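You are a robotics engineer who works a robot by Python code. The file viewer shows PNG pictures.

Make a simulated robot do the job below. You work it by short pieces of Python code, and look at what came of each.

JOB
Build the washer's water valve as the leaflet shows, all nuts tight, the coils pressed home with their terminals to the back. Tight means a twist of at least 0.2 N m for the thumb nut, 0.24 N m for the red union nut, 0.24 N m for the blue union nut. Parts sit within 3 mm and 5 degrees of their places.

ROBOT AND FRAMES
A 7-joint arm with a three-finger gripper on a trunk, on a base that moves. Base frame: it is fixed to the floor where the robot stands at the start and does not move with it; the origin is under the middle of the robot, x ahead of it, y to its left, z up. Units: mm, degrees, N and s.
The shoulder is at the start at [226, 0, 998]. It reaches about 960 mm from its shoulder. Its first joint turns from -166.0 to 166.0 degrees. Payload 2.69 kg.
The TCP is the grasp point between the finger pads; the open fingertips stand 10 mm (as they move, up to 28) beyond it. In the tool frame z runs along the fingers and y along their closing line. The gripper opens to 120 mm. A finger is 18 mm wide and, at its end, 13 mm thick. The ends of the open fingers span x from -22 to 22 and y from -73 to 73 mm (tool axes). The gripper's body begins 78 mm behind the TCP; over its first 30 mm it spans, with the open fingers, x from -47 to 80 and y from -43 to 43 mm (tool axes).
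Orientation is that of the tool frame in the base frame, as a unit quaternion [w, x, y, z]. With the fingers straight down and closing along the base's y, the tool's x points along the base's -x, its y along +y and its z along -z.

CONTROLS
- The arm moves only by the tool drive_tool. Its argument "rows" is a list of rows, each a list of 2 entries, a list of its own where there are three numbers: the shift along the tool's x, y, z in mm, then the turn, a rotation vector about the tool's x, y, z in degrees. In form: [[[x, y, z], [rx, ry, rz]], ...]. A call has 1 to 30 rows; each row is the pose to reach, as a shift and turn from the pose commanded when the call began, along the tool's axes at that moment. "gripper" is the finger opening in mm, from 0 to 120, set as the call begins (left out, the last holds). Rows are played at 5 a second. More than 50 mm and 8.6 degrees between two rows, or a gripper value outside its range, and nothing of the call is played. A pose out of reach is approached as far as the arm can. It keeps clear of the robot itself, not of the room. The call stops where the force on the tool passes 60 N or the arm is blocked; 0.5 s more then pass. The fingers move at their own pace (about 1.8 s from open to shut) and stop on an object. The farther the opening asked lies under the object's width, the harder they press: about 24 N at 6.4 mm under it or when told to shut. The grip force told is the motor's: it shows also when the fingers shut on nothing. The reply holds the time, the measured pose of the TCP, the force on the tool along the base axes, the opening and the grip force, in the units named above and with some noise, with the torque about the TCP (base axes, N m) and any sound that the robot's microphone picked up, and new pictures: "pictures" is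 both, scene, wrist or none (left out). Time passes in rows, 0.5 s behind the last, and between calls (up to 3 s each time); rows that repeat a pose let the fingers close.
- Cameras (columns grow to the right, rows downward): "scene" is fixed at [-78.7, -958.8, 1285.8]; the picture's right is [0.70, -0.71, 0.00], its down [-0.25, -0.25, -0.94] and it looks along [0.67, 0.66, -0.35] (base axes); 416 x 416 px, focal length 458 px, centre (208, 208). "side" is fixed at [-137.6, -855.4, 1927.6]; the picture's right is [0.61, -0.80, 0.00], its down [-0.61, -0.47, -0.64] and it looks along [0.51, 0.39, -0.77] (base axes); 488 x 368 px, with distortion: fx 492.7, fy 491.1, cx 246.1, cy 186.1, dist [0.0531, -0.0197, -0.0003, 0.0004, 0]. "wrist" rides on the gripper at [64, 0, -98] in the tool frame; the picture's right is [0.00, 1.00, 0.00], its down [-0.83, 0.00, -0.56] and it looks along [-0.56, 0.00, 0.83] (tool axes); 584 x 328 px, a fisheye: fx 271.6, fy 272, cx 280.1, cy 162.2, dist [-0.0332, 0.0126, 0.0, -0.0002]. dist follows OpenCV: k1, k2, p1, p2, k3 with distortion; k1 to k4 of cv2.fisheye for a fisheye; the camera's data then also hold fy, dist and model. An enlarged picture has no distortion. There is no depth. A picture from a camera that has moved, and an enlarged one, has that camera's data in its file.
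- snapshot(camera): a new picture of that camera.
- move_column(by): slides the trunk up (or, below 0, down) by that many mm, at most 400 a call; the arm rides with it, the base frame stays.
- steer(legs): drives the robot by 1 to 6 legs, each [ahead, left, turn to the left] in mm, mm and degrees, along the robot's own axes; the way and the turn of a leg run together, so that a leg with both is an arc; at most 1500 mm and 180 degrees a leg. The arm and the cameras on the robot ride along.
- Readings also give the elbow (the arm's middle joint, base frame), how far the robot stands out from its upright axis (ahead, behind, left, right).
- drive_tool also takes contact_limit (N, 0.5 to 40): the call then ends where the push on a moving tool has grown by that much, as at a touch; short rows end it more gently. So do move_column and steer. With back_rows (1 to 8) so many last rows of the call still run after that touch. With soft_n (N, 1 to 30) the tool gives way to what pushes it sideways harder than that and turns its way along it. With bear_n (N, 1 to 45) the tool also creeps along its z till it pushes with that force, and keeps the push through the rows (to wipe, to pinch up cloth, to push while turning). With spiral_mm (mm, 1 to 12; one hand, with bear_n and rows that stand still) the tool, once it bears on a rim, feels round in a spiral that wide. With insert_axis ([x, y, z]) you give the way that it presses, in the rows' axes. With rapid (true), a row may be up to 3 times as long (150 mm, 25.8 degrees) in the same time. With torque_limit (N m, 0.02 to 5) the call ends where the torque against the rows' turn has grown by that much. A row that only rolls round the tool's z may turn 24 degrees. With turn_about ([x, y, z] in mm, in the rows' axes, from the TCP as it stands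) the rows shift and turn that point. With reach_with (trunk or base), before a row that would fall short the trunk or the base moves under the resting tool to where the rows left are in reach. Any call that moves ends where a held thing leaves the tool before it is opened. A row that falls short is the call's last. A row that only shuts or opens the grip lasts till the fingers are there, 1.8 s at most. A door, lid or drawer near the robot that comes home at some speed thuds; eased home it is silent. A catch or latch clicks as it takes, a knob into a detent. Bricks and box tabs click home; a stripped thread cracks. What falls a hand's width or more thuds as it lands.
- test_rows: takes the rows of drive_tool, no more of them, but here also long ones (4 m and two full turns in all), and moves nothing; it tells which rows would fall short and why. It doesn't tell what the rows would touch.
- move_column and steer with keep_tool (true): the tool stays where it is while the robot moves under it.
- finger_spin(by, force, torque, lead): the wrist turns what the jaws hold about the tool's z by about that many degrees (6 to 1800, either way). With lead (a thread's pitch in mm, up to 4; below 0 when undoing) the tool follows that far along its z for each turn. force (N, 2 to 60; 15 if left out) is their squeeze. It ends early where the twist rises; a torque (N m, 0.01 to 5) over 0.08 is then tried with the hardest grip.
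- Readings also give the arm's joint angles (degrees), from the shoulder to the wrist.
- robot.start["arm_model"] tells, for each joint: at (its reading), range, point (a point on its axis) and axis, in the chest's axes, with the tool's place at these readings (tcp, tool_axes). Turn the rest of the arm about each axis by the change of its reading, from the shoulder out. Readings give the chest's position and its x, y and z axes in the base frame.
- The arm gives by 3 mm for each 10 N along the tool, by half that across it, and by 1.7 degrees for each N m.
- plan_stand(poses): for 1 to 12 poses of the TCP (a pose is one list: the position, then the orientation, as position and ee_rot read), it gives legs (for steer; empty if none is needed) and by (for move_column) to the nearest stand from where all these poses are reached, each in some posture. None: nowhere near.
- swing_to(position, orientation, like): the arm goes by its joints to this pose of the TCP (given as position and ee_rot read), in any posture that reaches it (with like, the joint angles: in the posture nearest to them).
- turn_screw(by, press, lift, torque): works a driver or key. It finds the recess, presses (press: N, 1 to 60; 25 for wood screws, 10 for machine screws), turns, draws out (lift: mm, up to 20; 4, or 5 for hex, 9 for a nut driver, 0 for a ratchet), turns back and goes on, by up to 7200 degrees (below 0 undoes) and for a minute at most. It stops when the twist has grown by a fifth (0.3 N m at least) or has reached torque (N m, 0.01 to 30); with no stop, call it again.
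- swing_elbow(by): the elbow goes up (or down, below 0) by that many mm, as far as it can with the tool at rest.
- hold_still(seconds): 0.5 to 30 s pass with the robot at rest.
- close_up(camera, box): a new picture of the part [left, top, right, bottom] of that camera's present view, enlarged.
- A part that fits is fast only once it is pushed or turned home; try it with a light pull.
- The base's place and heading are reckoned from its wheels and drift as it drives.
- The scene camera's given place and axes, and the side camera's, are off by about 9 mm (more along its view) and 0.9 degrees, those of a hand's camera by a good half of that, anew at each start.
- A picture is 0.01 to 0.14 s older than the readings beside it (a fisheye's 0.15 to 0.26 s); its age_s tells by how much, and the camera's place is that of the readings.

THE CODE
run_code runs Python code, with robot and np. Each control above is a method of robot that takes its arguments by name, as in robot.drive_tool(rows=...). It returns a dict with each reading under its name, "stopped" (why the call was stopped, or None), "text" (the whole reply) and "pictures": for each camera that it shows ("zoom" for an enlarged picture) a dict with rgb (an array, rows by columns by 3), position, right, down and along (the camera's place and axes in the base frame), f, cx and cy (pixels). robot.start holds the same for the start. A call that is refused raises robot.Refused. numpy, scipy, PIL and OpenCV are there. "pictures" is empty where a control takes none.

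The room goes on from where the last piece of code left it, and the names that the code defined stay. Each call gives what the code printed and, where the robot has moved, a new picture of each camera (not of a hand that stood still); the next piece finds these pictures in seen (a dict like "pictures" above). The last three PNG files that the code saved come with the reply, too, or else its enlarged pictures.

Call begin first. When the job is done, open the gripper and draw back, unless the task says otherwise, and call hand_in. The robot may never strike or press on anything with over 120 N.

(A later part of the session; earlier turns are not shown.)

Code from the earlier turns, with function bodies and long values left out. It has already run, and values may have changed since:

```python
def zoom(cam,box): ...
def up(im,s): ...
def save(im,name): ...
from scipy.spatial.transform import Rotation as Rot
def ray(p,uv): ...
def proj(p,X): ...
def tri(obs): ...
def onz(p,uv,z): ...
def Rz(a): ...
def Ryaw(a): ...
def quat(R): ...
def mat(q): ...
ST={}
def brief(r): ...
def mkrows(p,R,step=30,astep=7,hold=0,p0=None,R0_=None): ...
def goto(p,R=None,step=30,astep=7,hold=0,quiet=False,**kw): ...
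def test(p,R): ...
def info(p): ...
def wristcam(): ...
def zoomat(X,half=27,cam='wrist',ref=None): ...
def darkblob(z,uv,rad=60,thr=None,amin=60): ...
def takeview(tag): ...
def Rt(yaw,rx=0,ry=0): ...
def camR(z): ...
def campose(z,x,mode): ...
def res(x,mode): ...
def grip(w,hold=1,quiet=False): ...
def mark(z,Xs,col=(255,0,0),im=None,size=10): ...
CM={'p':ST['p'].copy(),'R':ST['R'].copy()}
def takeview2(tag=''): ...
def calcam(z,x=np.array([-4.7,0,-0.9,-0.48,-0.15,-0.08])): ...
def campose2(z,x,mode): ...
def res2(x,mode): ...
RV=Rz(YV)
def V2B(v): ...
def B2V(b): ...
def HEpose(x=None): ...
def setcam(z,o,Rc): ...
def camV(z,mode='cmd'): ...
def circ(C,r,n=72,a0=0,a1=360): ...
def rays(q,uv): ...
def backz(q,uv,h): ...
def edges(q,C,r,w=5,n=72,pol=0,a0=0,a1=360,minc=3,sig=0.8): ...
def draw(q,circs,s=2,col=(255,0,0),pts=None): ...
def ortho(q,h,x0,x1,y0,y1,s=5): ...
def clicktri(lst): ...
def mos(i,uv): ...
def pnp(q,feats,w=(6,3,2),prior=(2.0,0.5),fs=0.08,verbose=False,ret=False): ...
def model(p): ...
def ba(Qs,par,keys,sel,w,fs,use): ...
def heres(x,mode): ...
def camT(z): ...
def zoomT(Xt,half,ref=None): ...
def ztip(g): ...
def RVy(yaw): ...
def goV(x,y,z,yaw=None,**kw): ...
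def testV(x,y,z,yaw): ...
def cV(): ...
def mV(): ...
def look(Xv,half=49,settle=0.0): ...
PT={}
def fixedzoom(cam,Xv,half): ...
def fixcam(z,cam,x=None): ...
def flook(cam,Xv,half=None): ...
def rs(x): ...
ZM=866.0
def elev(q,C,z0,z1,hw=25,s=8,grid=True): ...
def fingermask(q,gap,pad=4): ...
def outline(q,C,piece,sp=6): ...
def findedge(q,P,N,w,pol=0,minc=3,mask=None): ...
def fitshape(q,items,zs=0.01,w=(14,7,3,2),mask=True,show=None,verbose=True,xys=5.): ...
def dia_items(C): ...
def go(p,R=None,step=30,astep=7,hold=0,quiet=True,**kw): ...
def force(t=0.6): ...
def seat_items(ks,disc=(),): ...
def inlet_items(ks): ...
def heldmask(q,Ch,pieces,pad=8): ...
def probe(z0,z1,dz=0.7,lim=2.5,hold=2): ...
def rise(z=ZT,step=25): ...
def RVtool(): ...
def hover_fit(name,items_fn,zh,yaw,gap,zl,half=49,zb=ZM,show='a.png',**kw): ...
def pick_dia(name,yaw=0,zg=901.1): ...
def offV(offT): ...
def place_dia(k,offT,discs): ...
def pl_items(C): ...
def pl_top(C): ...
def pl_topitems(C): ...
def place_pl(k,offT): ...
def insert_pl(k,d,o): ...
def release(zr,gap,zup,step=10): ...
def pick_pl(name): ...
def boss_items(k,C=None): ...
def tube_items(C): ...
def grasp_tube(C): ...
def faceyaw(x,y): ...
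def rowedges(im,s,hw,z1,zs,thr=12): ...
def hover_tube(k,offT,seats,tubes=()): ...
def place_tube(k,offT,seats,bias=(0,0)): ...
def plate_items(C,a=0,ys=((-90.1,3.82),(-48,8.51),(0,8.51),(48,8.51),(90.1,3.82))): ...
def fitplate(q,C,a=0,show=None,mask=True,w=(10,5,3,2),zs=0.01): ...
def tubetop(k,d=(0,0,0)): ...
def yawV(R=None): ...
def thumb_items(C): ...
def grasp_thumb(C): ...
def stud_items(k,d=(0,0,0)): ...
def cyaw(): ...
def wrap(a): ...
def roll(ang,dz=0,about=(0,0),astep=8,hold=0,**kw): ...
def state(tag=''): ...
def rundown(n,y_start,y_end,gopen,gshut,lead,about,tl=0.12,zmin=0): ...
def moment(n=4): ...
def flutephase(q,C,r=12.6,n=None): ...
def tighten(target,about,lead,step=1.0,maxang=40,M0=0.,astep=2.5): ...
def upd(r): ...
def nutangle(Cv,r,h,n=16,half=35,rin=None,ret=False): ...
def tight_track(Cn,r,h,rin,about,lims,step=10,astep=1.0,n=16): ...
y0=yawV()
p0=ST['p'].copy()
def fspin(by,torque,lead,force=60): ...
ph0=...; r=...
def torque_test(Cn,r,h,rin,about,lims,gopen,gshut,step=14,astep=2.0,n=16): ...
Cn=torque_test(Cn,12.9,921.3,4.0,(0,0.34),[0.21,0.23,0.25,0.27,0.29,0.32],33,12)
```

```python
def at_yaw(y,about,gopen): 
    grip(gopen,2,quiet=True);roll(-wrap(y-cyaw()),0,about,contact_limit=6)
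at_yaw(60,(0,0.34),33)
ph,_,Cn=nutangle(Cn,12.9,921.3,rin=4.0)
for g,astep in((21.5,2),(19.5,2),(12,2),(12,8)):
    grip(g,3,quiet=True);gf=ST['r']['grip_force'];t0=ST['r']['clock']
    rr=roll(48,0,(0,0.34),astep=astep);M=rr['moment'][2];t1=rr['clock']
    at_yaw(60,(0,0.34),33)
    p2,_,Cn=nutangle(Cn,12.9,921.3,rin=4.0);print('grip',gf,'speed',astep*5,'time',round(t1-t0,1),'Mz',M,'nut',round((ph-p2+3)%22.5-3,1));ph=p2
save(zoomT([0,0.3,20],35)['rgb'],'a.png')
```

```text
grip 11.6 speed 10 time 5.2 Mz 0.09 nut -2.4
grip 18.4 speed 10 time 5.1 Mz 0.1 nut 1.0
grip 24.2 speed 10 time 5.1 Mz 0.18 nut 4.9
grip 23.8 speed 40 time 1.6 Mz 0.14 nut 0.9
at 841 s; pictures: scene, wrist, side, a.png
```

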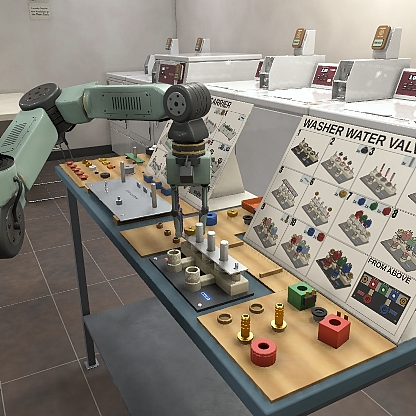

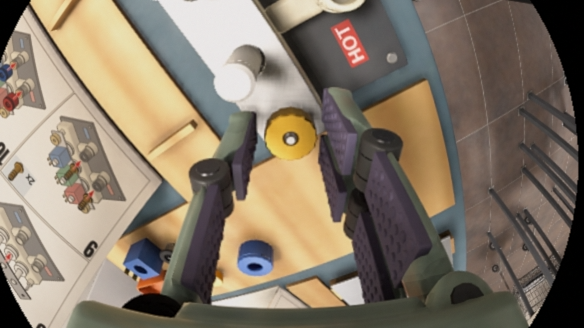

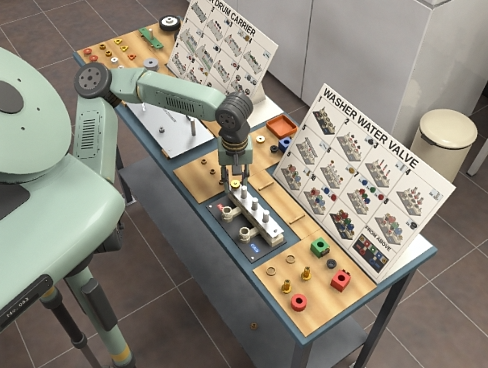

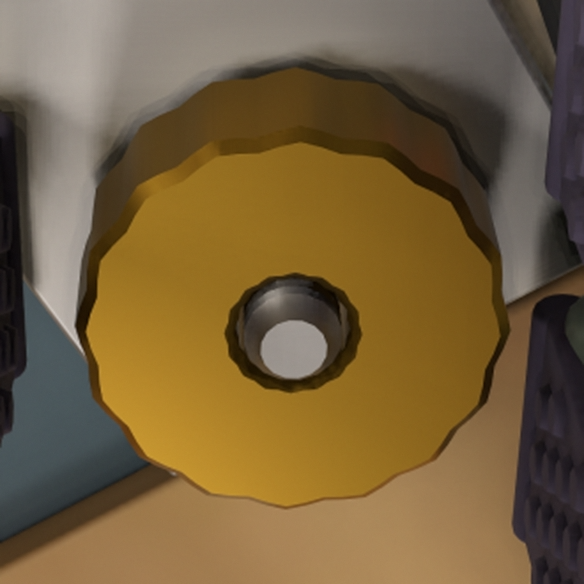

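```python
for t in(0.5,3,10,20):
    upd(robot.hold_still(seconds=t));print(ST['r']['clock'],nutangle(Cn,12.9,921.3,rin=4.0))
save(zoomT([0,0.3,20],35)['rgb'],'a.png')
```

```text
841.0 (np.float64(12.44167359719551), np.float64(0.18263746995977442), array([  0.16,  89.37, 921.3 ]))
844.0 (np.float64(12.49254353762155), np.float64(0.18230198178826168), array([  0.2 ,  89.35, 921.3 ]))
854.0 (np.float64(12.50134612619222), np.float64(0.1771684581266437), array([  0.2 ,  89.36, 921.3 ]))
874.0 (np.float64(12.472969410219054), np.float64(0.17990067584164227), array([  0.2 ,  89.35, 921.3 ]))
at 874 s; pictures: scene, wrist, side, a.png
```

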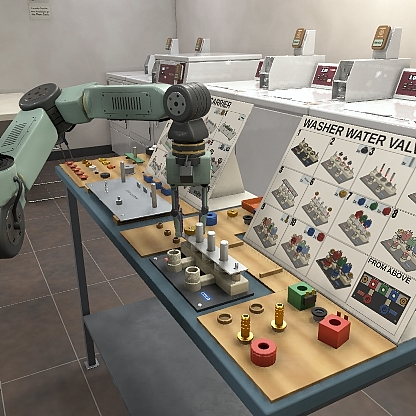

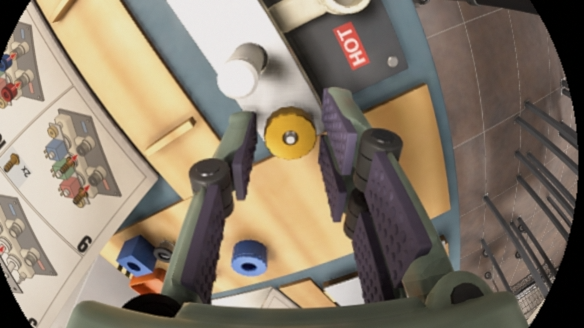

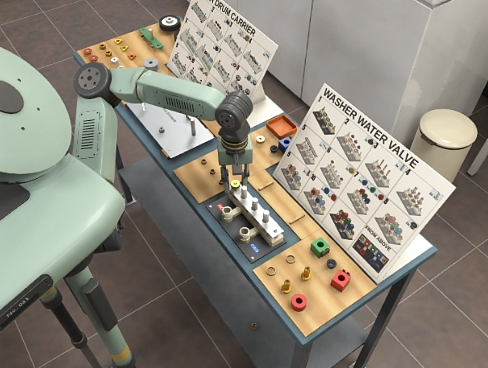

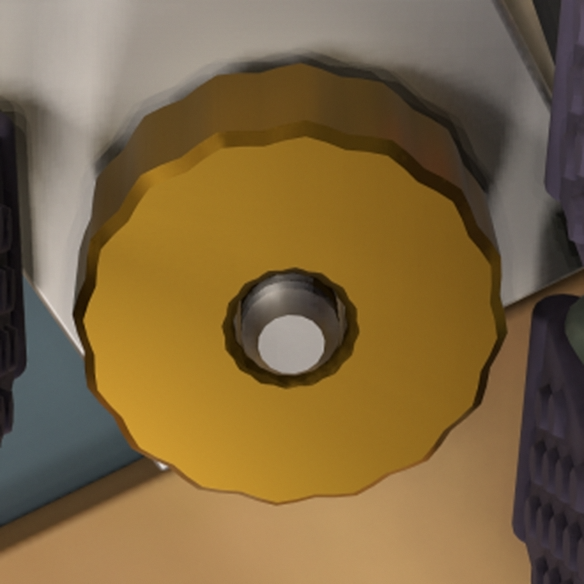

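```python
def nutph(Cn,r,h,rin,n=16):
    upd(robot.hold_still(seconds=1.2));return nutangle(Cn,r,h,n=n,rin=rin)
ph,_,Cn=nutph(Cn,12.9,921.3,4.0)
for g,astep in((21.5,2),(19.5,2),(12,2),(12,8),(12,1)):
    grip(g,3,quiet=True);gf=ST['r']['grip_force'];t0=ST['r']['clock']
    rr=roll(48 if astep>1 else 28,0,(0,0.34),astep=astep);M=rr['moment'][2];t1=rr['clock']
    at_yaw(60,(0,0.34),33)
    p2,_,Cn=nutph(Cn,12.9,921.3,4.0);print('grip',gf,'speed',astep*5,'time',round(t1-t0,1),'Mz',M,'nut',round((ph-p2+3)%22.5-3,2));ph=p2
save(zoomT([0,0.3,20],35)['rgb'],'a.png')
```

```text
grip 11.7 speed 10 time 5.2 Mz 0.07 nut 0.54
grip 17.8 speed 10 time 5.1 Mz 0.09 nut 1.3
grip 23.8 speed 10 time 5.2 Mz 0.12 nut 3.87
grip 23.5 speed 40 time 1.7 Mz 0.06 nut 1.21
grip 23.6 speed 5 time 5.9 Mz 0.12 nut 2.73
at 922 s; pictures: scene, wrist, side, a.png
```

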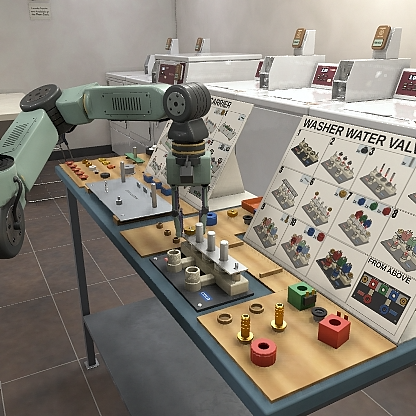

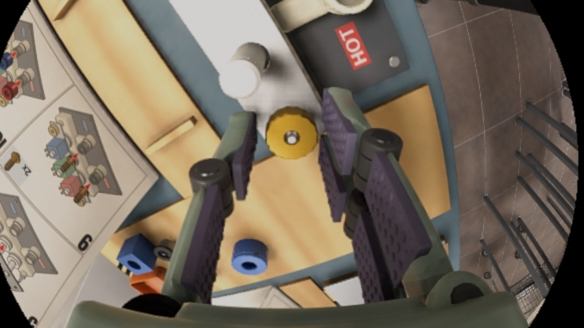

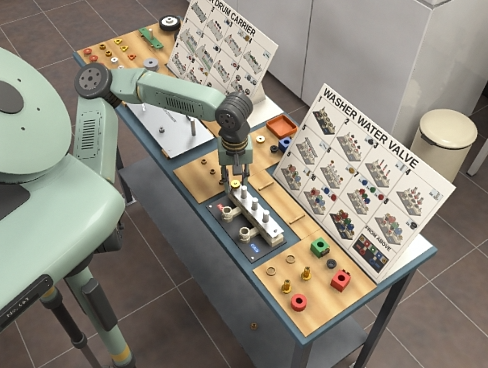

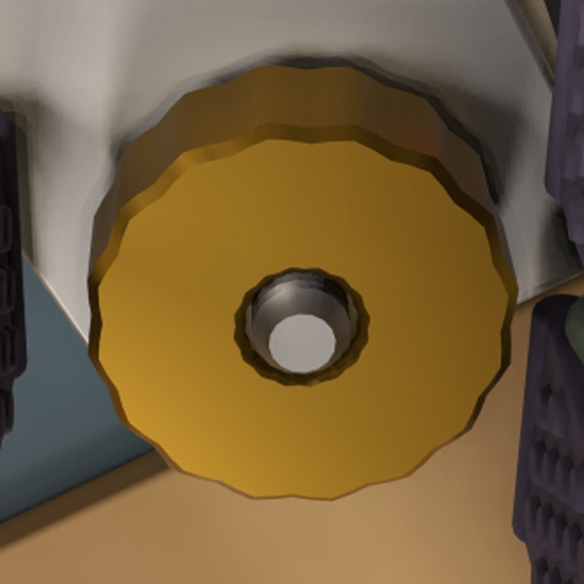

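```python
def tiltnow(): 
    z=RV.T@ST['R'][:,2];return np.degrees(z[:2])
def resync(n=4):
    """re-estimate the tracked command from readings taken over a few small moves"""
    dp=[];dr=[];p0=CM['p'].copy()
    for i in range(n):
        go(p0+[0,0,4*((i+1)%2)],step=10,hold=2)
        dp.append(ST['p']-CM['p']);dr.append(Rot.from_matrix(ST['R']@CM['R'].T).as_rotvec(degrees=True))
    dp=np.mean(dp,0);dr=np.mean(dr,0);print('resync',dp@RV,dr@RV)
    dr[2]+=0.25
    CM['R']=Rot.from_rotvec(dr,degrees=True).as_matrix()@CM['R']
    return dp
x,y,z=cV();goV(x,y,985,step=12);rise()
goV(0,90,1012,0);resync();goV(0,90,1012,0,gripper=38,hold=2);print(tiltnow(),yawV())
q=look([-20,60,905],100,0.8);d=fitshape(q,inlet_items([1,-1])+tubetop(1)+tubetop(0),w=(14,6,3,2),zs=1,show='b.png')
PT['th2']=PT['th2']+[-1.2,-0.7,0]
print(testV(178,221,1012,0),testV(178,221,899,0))
def thumb_items(C): return [(C,[(12.9,4.0),(12.9,12.4),(12.3,13.1)],0),(C,[(4.0,13.1)],0)]
C,q=hover_fit('th2',thumb_items,922,0,38,875,half=49,zb=ZM+0.7,w=(25,12,5,3,2));print(C,ST['r']['elbow'])
```

```text
resync [ 0.44  1.09 -0.07] [-0.51  0.27  0.46]
[-0.11 -0.02] -0.4659200027936379
fit shift [-0.74 -0.66 -0.36] n 69 inl 0.83 bias px -0.15
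every row is in reach every row is in reach
fit shift [-1.13 -0.77 -0.  ] n 135 inl 0.73 bias px -0.11
[176.85 220.33 866.7 ] [469.3, -17.7, 1080.7]
at 937 s; pictures: scene, wrist, side, b.png, a.png
```

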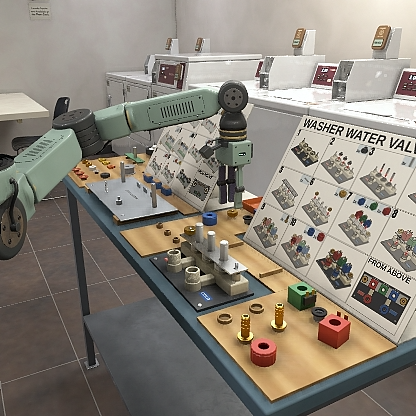

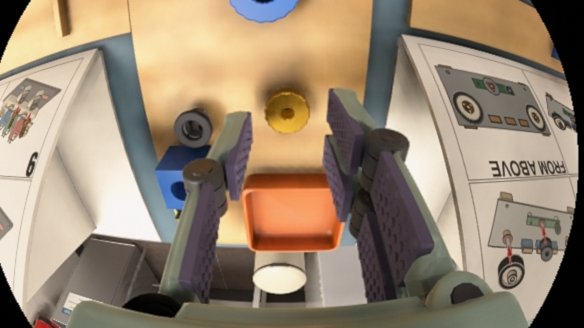

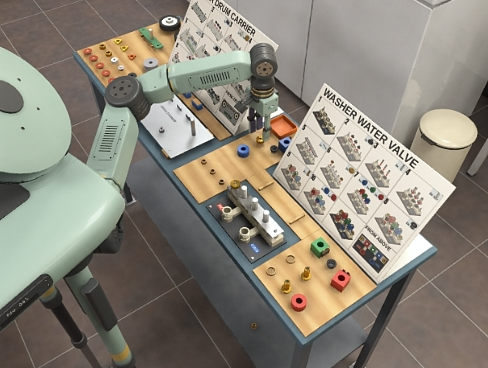

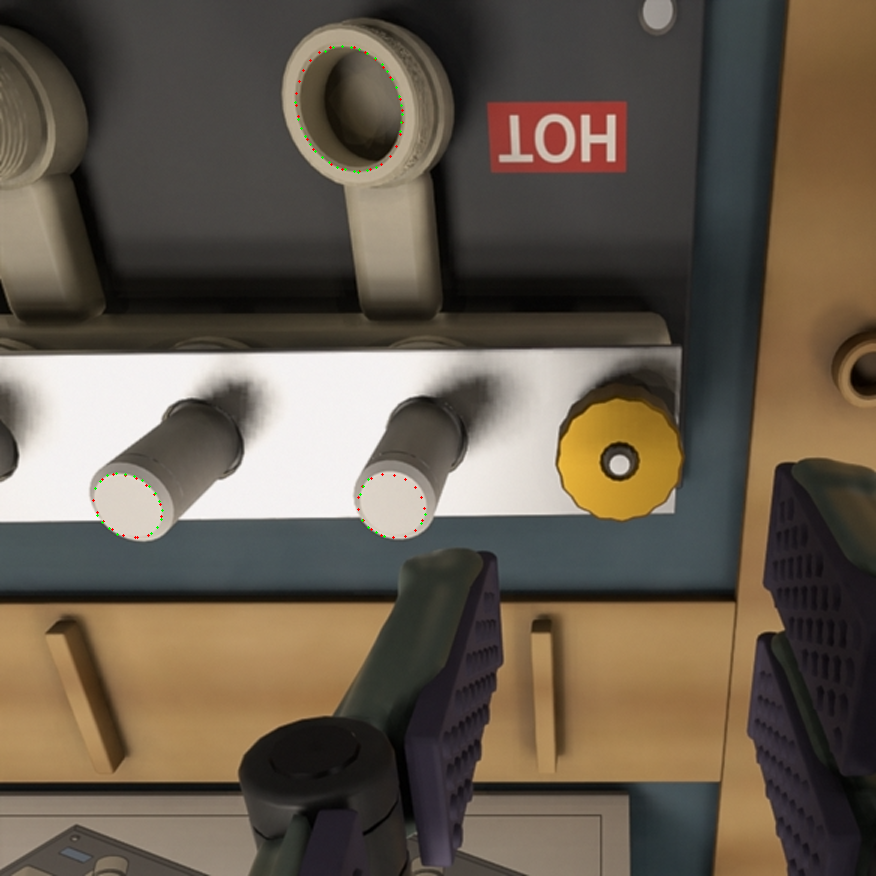

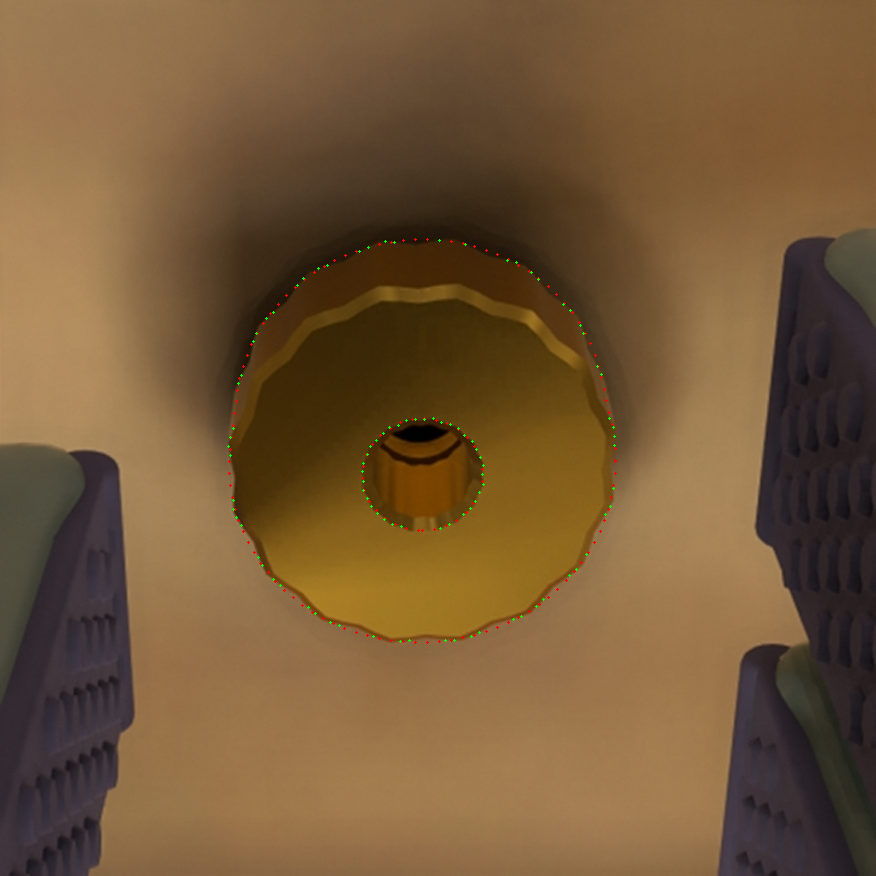

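```python
def grasp_thumb(C):
    goV(C[0],C[1]-0.35,899,step=6,contact_limit=4);print(force())
    grip(21,3)
    goV(C[0],C[1]-0.35,935,step=8);brief(ST['r'])
    Ch=cV()+[0,0.3,-32.2];q=look(Ch+[0,0,10],49,0.8)
    d=fitshape(q,thumb_items(Ch),show='b.png',w=(16,8,4,2))
    return RVtool().T@(Ch+d-cV())
offT=grasp_thumb(C);print(offT)
rise();goV(60,120,1012,0);goV(0,-90,1012,90);goV(0,-90,1012,170)
print(ST['r']['joint angles'],testV(0,-90,1000,248),testV(0,-90,940,248))
goV(0,-90,1012,248);print(ST['r']['joint angles'])
ex=RVtool()[:,0];P=np.array([0,-90,0])-22*ex
goV(P[0],P[1],1000);goV(P[0],P[1],968,step=8,contact_limit=4)
q=look([0,-90,922],35,0.8)
ds=fitshape(q,stud_items(-1),w=(30,15,5,3,2),show='a.png',mask=None)
q2=look([0,-48,945],35)
dt=fitshape(q2,tubetop(-1),w=(24,10,5,3,2),show='c.png',mask=None)
```

```text
[-0.6  -0.09  0.5 ]
t 939.5 p [727.3, -257.5, 899.7] F [-0.2, 0.0, -0.3] M [-0.03, -0.03, -0.02] gap 25.2 gf 13.5 stop None
t 941.0 p [727.1, -257.8, 936.6] F [-0.6, 0.0, -0.6] M [0.0, 0.01, -0.03] gap 25.2 gf 14.2 stop None
fit shift [-0.21 -0.31 -0.  ] n 113 inl 0.64 bias px -0.02
[ 0.21 -0.01 32.2 ]
[-15.6, 116.8, 70.7, 106.3, 58.6, 99.1, -69.3] every row is in reach every row is in reach
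[-15.8, 116.9, 70.7, 106.3, 58.5, 99.0, -147.5]
fit shift [ 0.02 -1.15  0.  ] n 7 inl 0.71 bias px -0.26
fit shift [-0.55 -0.61 -0.  ] n 70 inl 1.0 bias px 0.16
at 956 s; pictures: scene, wrist, side, b.png, a.png, c.png
```

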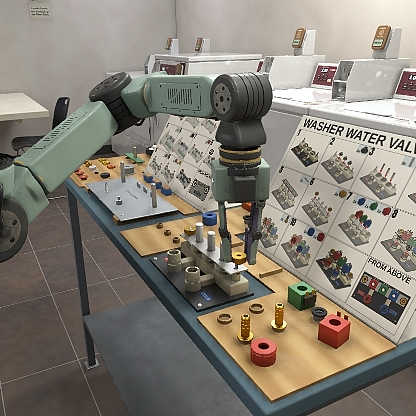

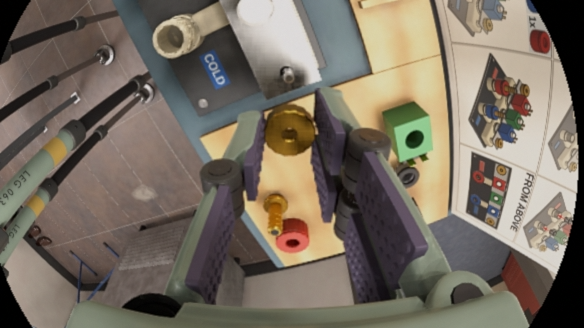

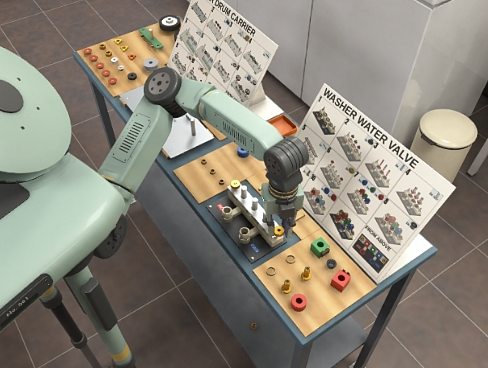

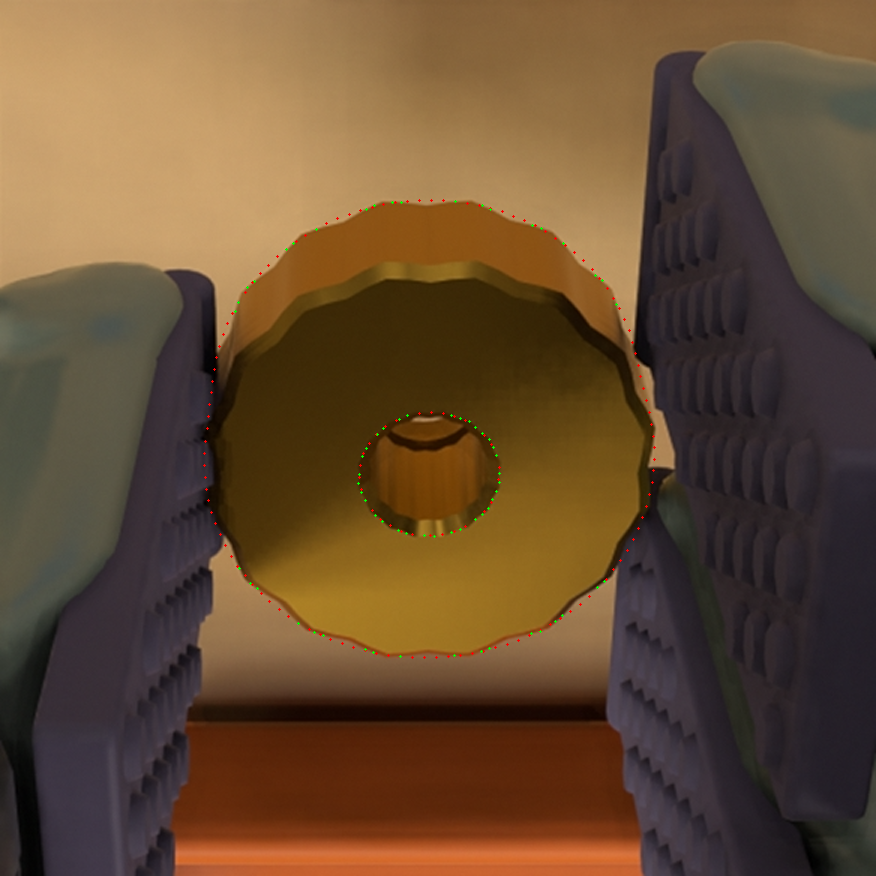

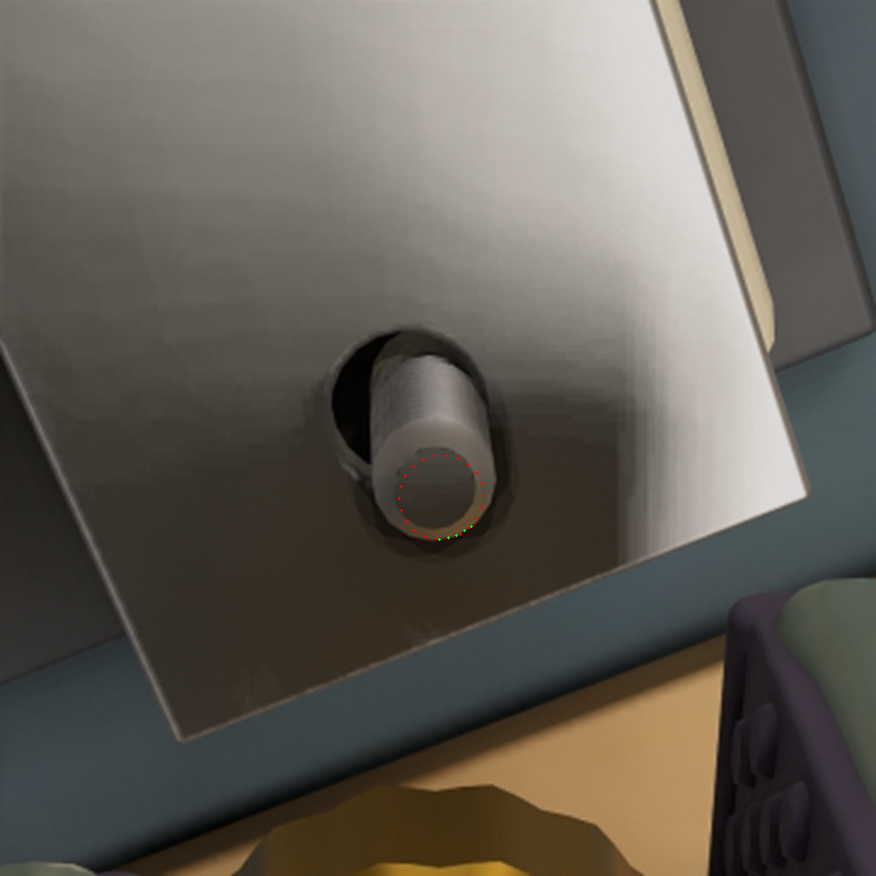

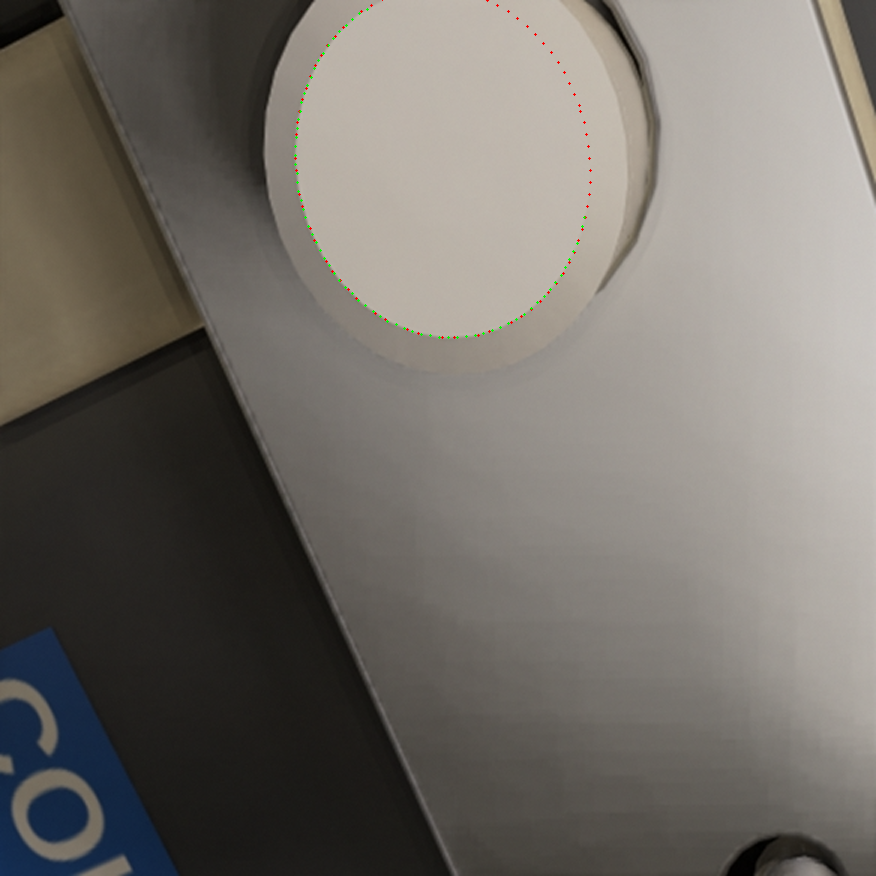

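```python
s0=onz(q,(435/1.5,487/1.5),923.5);print(s0)
ds=s0-np.array([0,-90,923.5]);ds=ds+fitshape(q,[(s0,[(2.05,0)],0)],w=(5,3,2),show='a.png',mask=None)
offT=np.array([0.2,0.1,32.2]);o=offV(offT);SP=np.array([0,-90,0])+ds
goV(SP[0]-o[0],SP[1]-o[1],968,step=8);goV(SP[0]-o[0],SP[1]-o[1],960.5,step=4)
q2=look([0,-48,945],35,0.8);dt2=fitshape(q2,tubetop(-1),w=(24,10,5,3,2),mask=None)
SP=SP+(dt2-dt);print(SP)
goV(SP[0]-o[0],SP[1]-o[1],959,step=4)
z,F=probe(957.5,941,1.0,lim=3.2)
q=look([0,-90,926],49);save(up(q['rgb'],1.5),'b.png')
```

```text
[ -0.08 -90.62 923.5 ]
fit shift [-0.11  0.1  -0.  ] n 21 inl 0.67 bias px 0.44
fit shift [0.74 0.08 0.  ] n 21 inl 0.86 bias px -0.07
[  1.1  -89.83   0.  ]
z 957.5 meas 956.1 F [ 0.1 -0.6  0.2]
z 956.5 meas 956.2 F [ 0.7 -0.4  0.5]
z 955.5 meas 955.9 F [-1.6 -0.4  0.9]
z 954.5 meas 955.1 F [-1.4 -0.8  0.2]
z 953.5 meas 952.6 F [-0.9 -0.7 -0.2]
z 952.5 meas 952.6 F [-0.4  0.3 -0.3]
z 951.5 meas 953.0 F [-0.4 -0.7  0.7]
z 950.5 meas 949.2 F [ 0.1  0.  -0.9]
z 949.5 meas 947.6 F [ 0.2 -0.9  0.1]
z 948.5 meas 947.6 F [-2.2 -2.6  0.4]
z 947.5 meas 947.5 F [-1.5 -0.6 -0.6]
z 946.5 meas 947.1 F [-3.9 -0.9  1.6]
at 968 s; pictures: scene, wrist, side, a.png, b.png
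```

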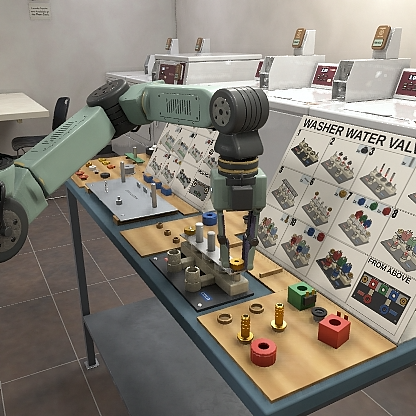

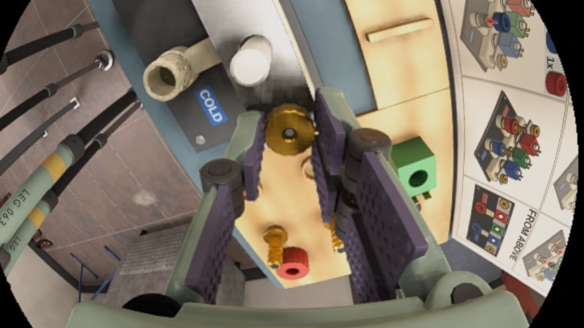

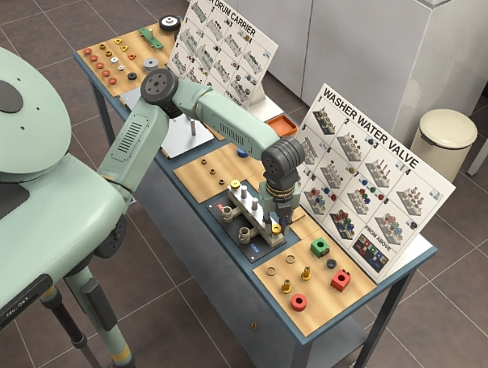

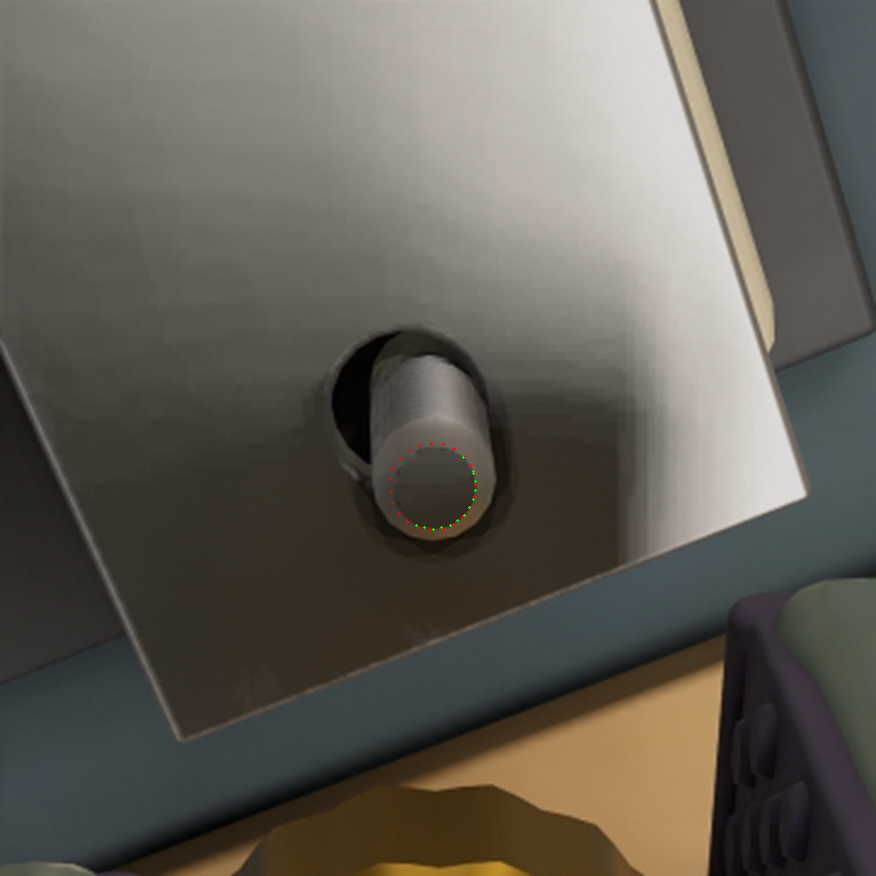

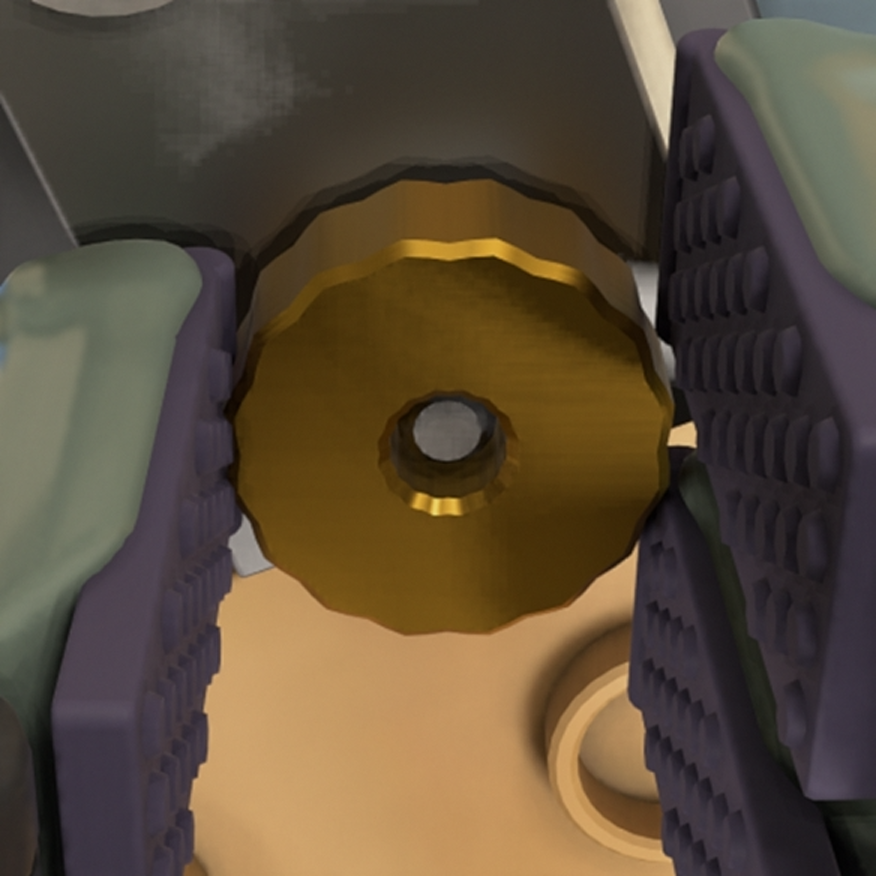

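```python
def relax(n=2,gain=0.13):
    for i in range(n):
        F=force(0.8);x,y,z=cV()
        if np.hypot(F[0],F[1])<0.8: break
        goV(x+gain*F[0],y+gain*F[1],z,step=3)
    print('side force',force(0.8))
relax(3)
z,F=probe(945.8,941,0.7,lim=3.5)
for i in range(4):
    r=roll(44,0.12,(0.1,0.25),hold=3,torque_limit=0.15);state()
    if r['stopped']: break
q=look([0,-90,926],49,0.8);save(up(q['rgb'],1.5),'b.png')
```

```text
side force [-0.94  0.64  0.  ]
z 945.8 meas 947.1 F [1.1 0.1 2.4]
z 945.1 meas 947.1 F [ 2.  -1.2  2.7]
z 944.4 meas 947.1 F [0.5 0.3 4.2]
 yaw -156.0 cmd z 944.3 meas z 945.1 F [1.3 0.4 6.4] M [0.09, 0.0, 0.03] gap 25.2 gf 13.7 q7 -108.3
 yaw -200.3 cmd z 944.2 meas z 944.8 F [-0.3 -3.4  3.7] M [0.01, 0.01, 0.04] gap 24.7 gf 13.1 q7 -65.2
 yaw -244.0 cmd z 944.0 meas z 944.8 F [-0.4 -2.2  2.9] M [-0.06, -0.02, 0.06] gap 24.7 gf 13.0 q7 -21.1
 yaw 71.7 cmd z 943.9 meas z 944.5 F [-0.9 -3.2  2.4] M [-0.06, 0.07, 0.04] gap 24.7 gf 13.6 q7 23.3
at 985 s; pictures: scene, wrist, side, b.png
```

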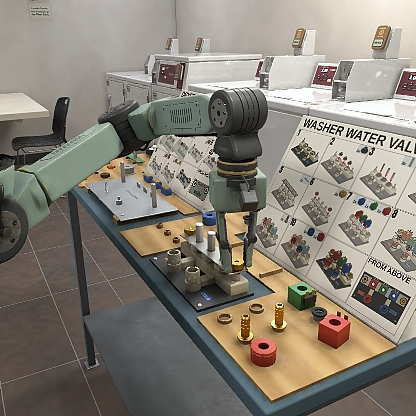

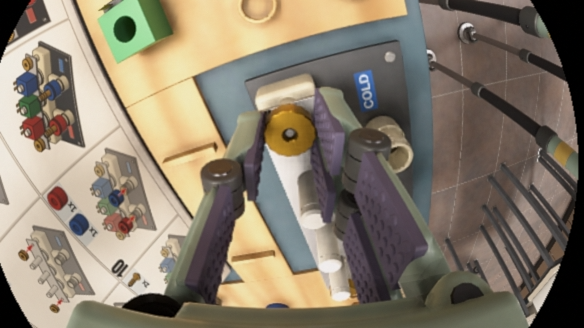

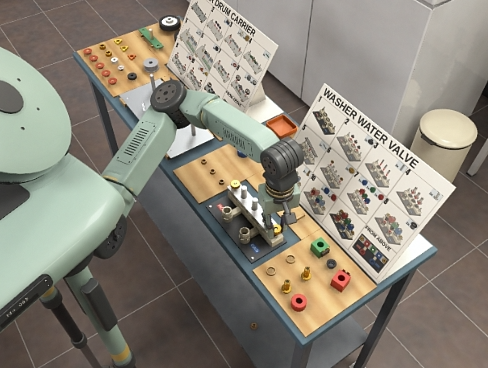

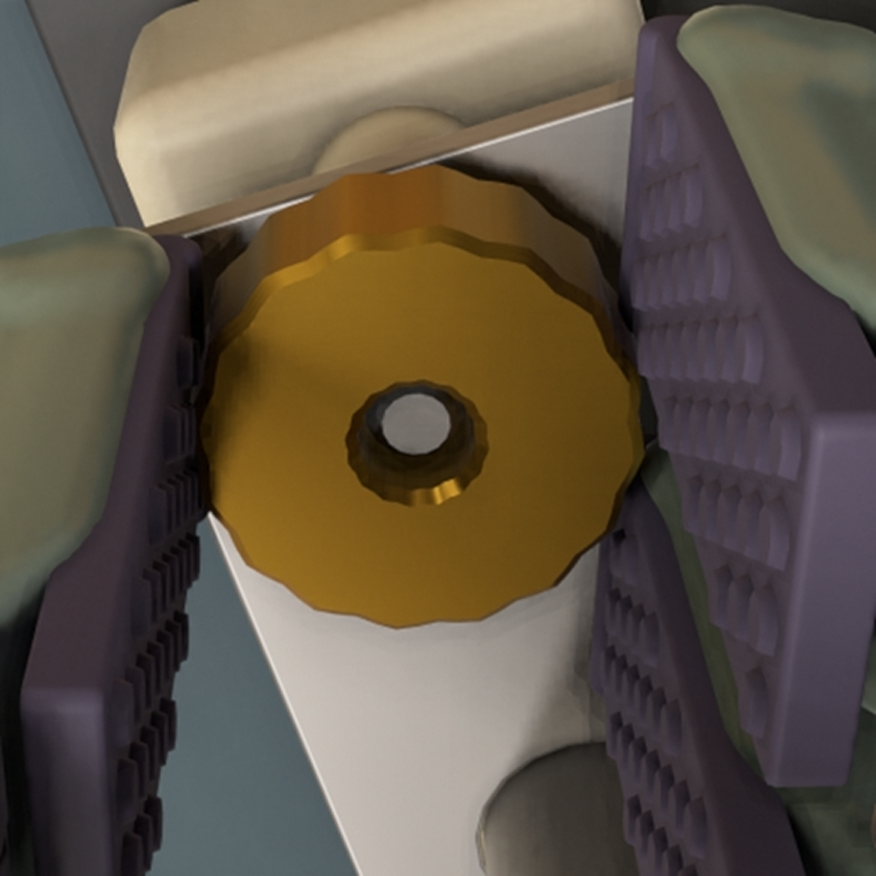

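```python
relax(2)
AB=(0,0.3)
r=rundown(8,248,72,33,20.5,1.0,AB,tl=0.14,zmin=938)
q=look([0,-90,922],49,0.8);save(up(q['rgb'],1.5),'b.png')
```

```text
side force [ 1.23 -0.86  3.4 ]
  >> stopped in row 17: the torque grew by the amount asked; the commanded pose is now the measured one
STOP stopped in row 17: the torque grew by the amount asked; the commanded pose is now the measured one turned 118.1
0 yaw -230.4 cmd z 943.6 meas z 943.9 F [-0.4  1.2 -0.3] M [0.02, 0.02, -0.1] gap 24.9 gf 13.1 q7 -34.7
at 1000 s; pictures: scene, wrist, side, b.png
```

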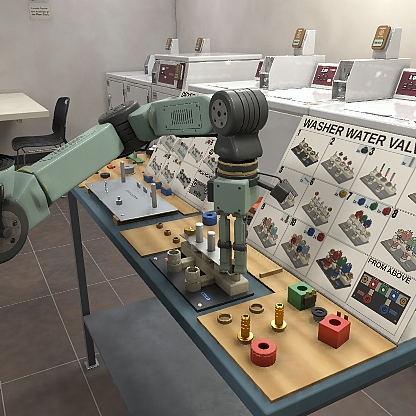

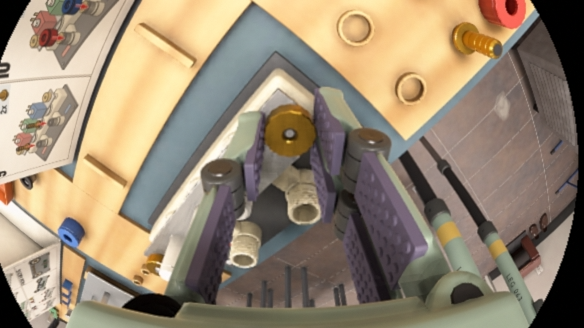

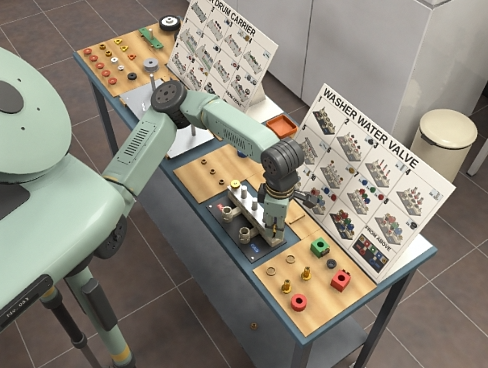

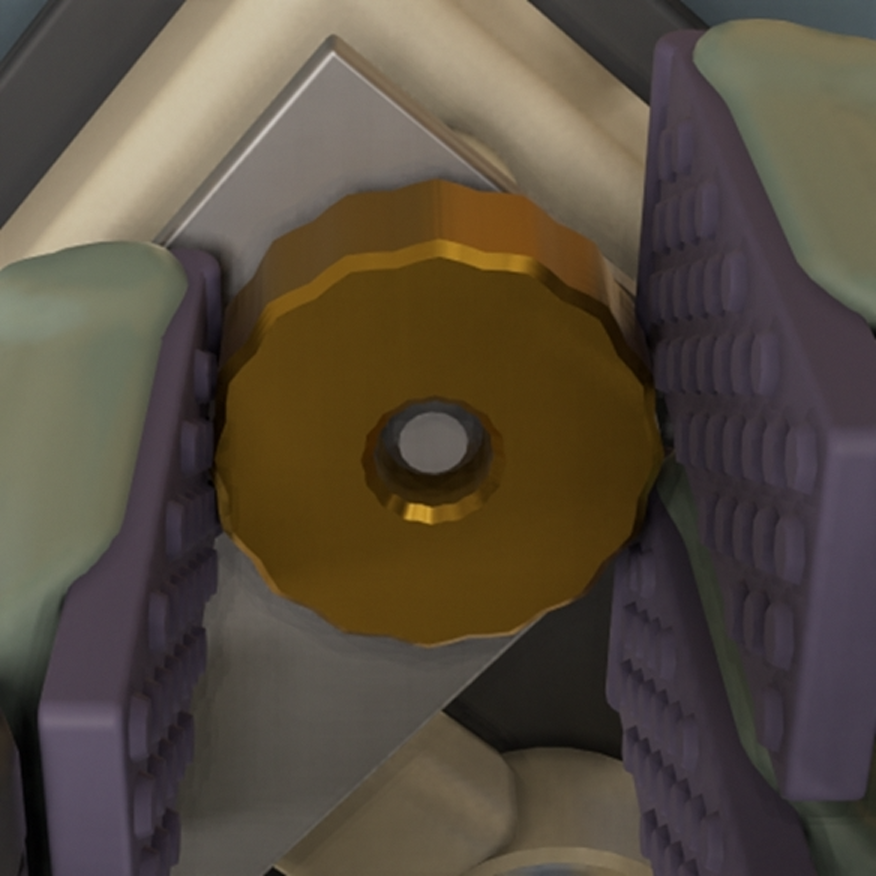

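```python
def nut_height(k,h0,show=None):
    q=look([0,90*k,922],35,0.8);Ct=cV()+offV(np.array([0.2,0.3,0]));Ct[2]=h0
    dn=fitshape(q,[(Ct,[(4.0,0)],0)],w=(16,8,3,2),verbose=False,mask=None);Cn=Ct+dn
    Cs=np.array([Cn[0],Cn[1],923.5])
    dsx=fitshape(q,[(Cs,[(2.05,0)],0)],w=(9,4,2),verbose=False,mask=None,show=show);Cs=Cs+dsx
    v=Cn-q['position'];u=v[:2]/np.linalg.norm(v[:2]);t=((Cs[:2]-q['position'][:2])@u)/(v[:2]@u)
    return q['position'][2]+t*v[2],Cs
h,Cs=nut_height(-1,925.5);print(h,Cs)
for i in range(3):
    r=rundown(1,248,72,33,20.5,1.0,AB,tl=0.2,zmin=938)
    h,Cs=nut_height(-1,h-0.5,'a.png');print('nut top',round(h,2),Cs,cV())
    if r is not None: break
```

```text
925.6135337358501 [  0.83 -91.09 923.5 ]
0 yaw 72.2 cmd z 943.1 meas z 944.2 F [-0.2  0.3  0.3] M [-0.03, -0.04, 0.04] gap 24.9 gf 13.9 q7 22.6
nut top 925.42 [  0.45 -91.24 923.5 ] [  0.78 -90.91 943.1 ]
0 yaw 72.1 cmd z 942.6 meas z 943.1 F [-0.8 -2.  -0.2] M [-0.01, 0.03, -0.04] gap 24.9 gf 13.6 q7 22.5
nut top 925.33 [  0.3  -90.91 923.5 ] [  0.78 -90.91 942.61]
0 yaw 72.2 cmd z 942.1 meas z 942.6 F [0.1 0.4 2.3] M [0.04, 0.0, 0.02] gap 24.8 gf 13.7 q7 22.9
nut top 925.37 [  0.38 -91.37 923.5 ] [  0.78 -90.91 942.13]
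at 1046 s; pictures: scene, wrist, side, a.png
```

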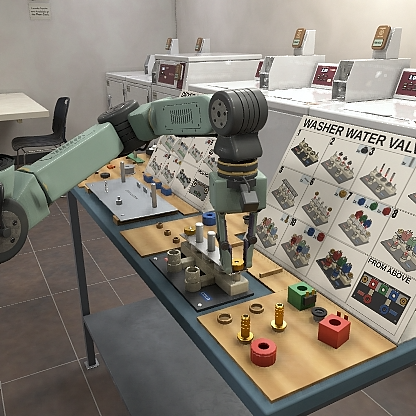

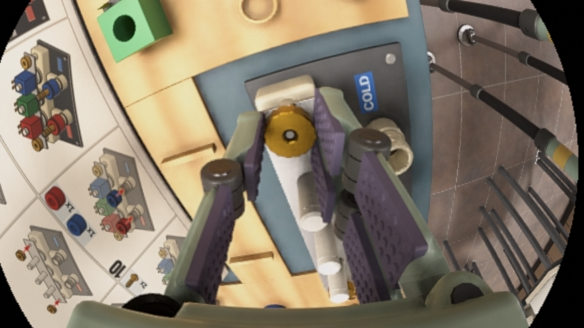

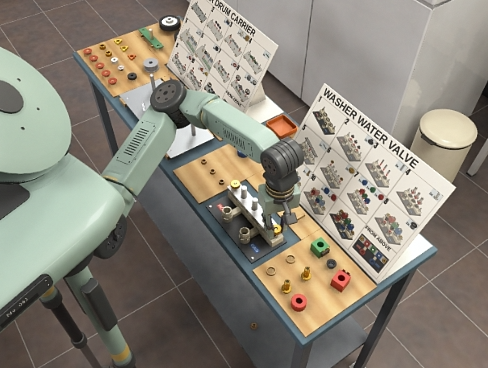

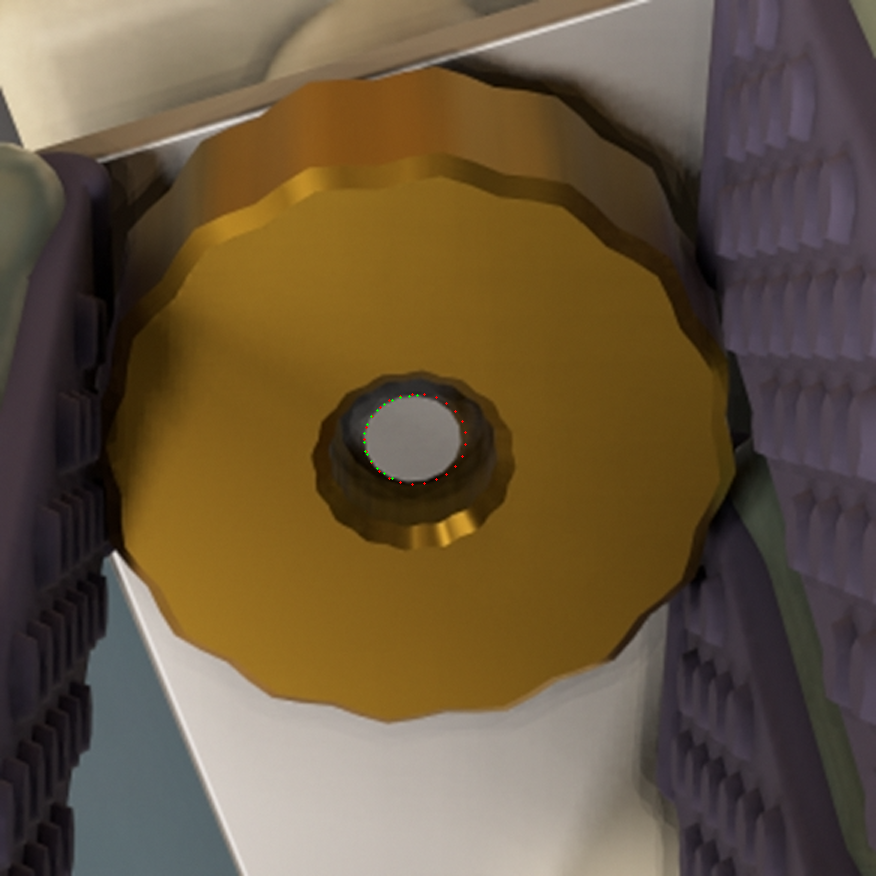

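```python
at_yaw(150,AB,33)
ph,_,Cn=nutph((0.5,-91),12.9,925.4,4.0);print(ph,Cn,cV())
grip(20.5,3,quiet=True);rr=roll(9,0,AB,astep=1.5);print(rr['moment'],force())
grip(33,2,quiet=True)
p2,_,Cn=nutph(Cn,12.9,925.4,4.0);print(p2,(ph-p2+3)%22.5-3)
at_yaw(75,AB,33)
x,y,z=cV();goV(x,y,975,step=8,hold=2)
save(np.hstack([elev(flook(c,(0,-90,915)),(0,-90,0),895,935,25,14) for c in('scene','side')]),'b.png')
q=look([0,-90,922],35,0.8);save(up(q['rgb'],1.5),'a.png')
```

```text
21.943635083129887 [  0.5  -90.73 925.4 ] [  0.64 -90.55 942.13]
[0.02, 0.07, 0.13] [-0.07 -0.76  0.1 ]
8.119021873730768 13.824613209399118
at 1060 s; pictures: scene, wrist, side, b.png, a.png
```

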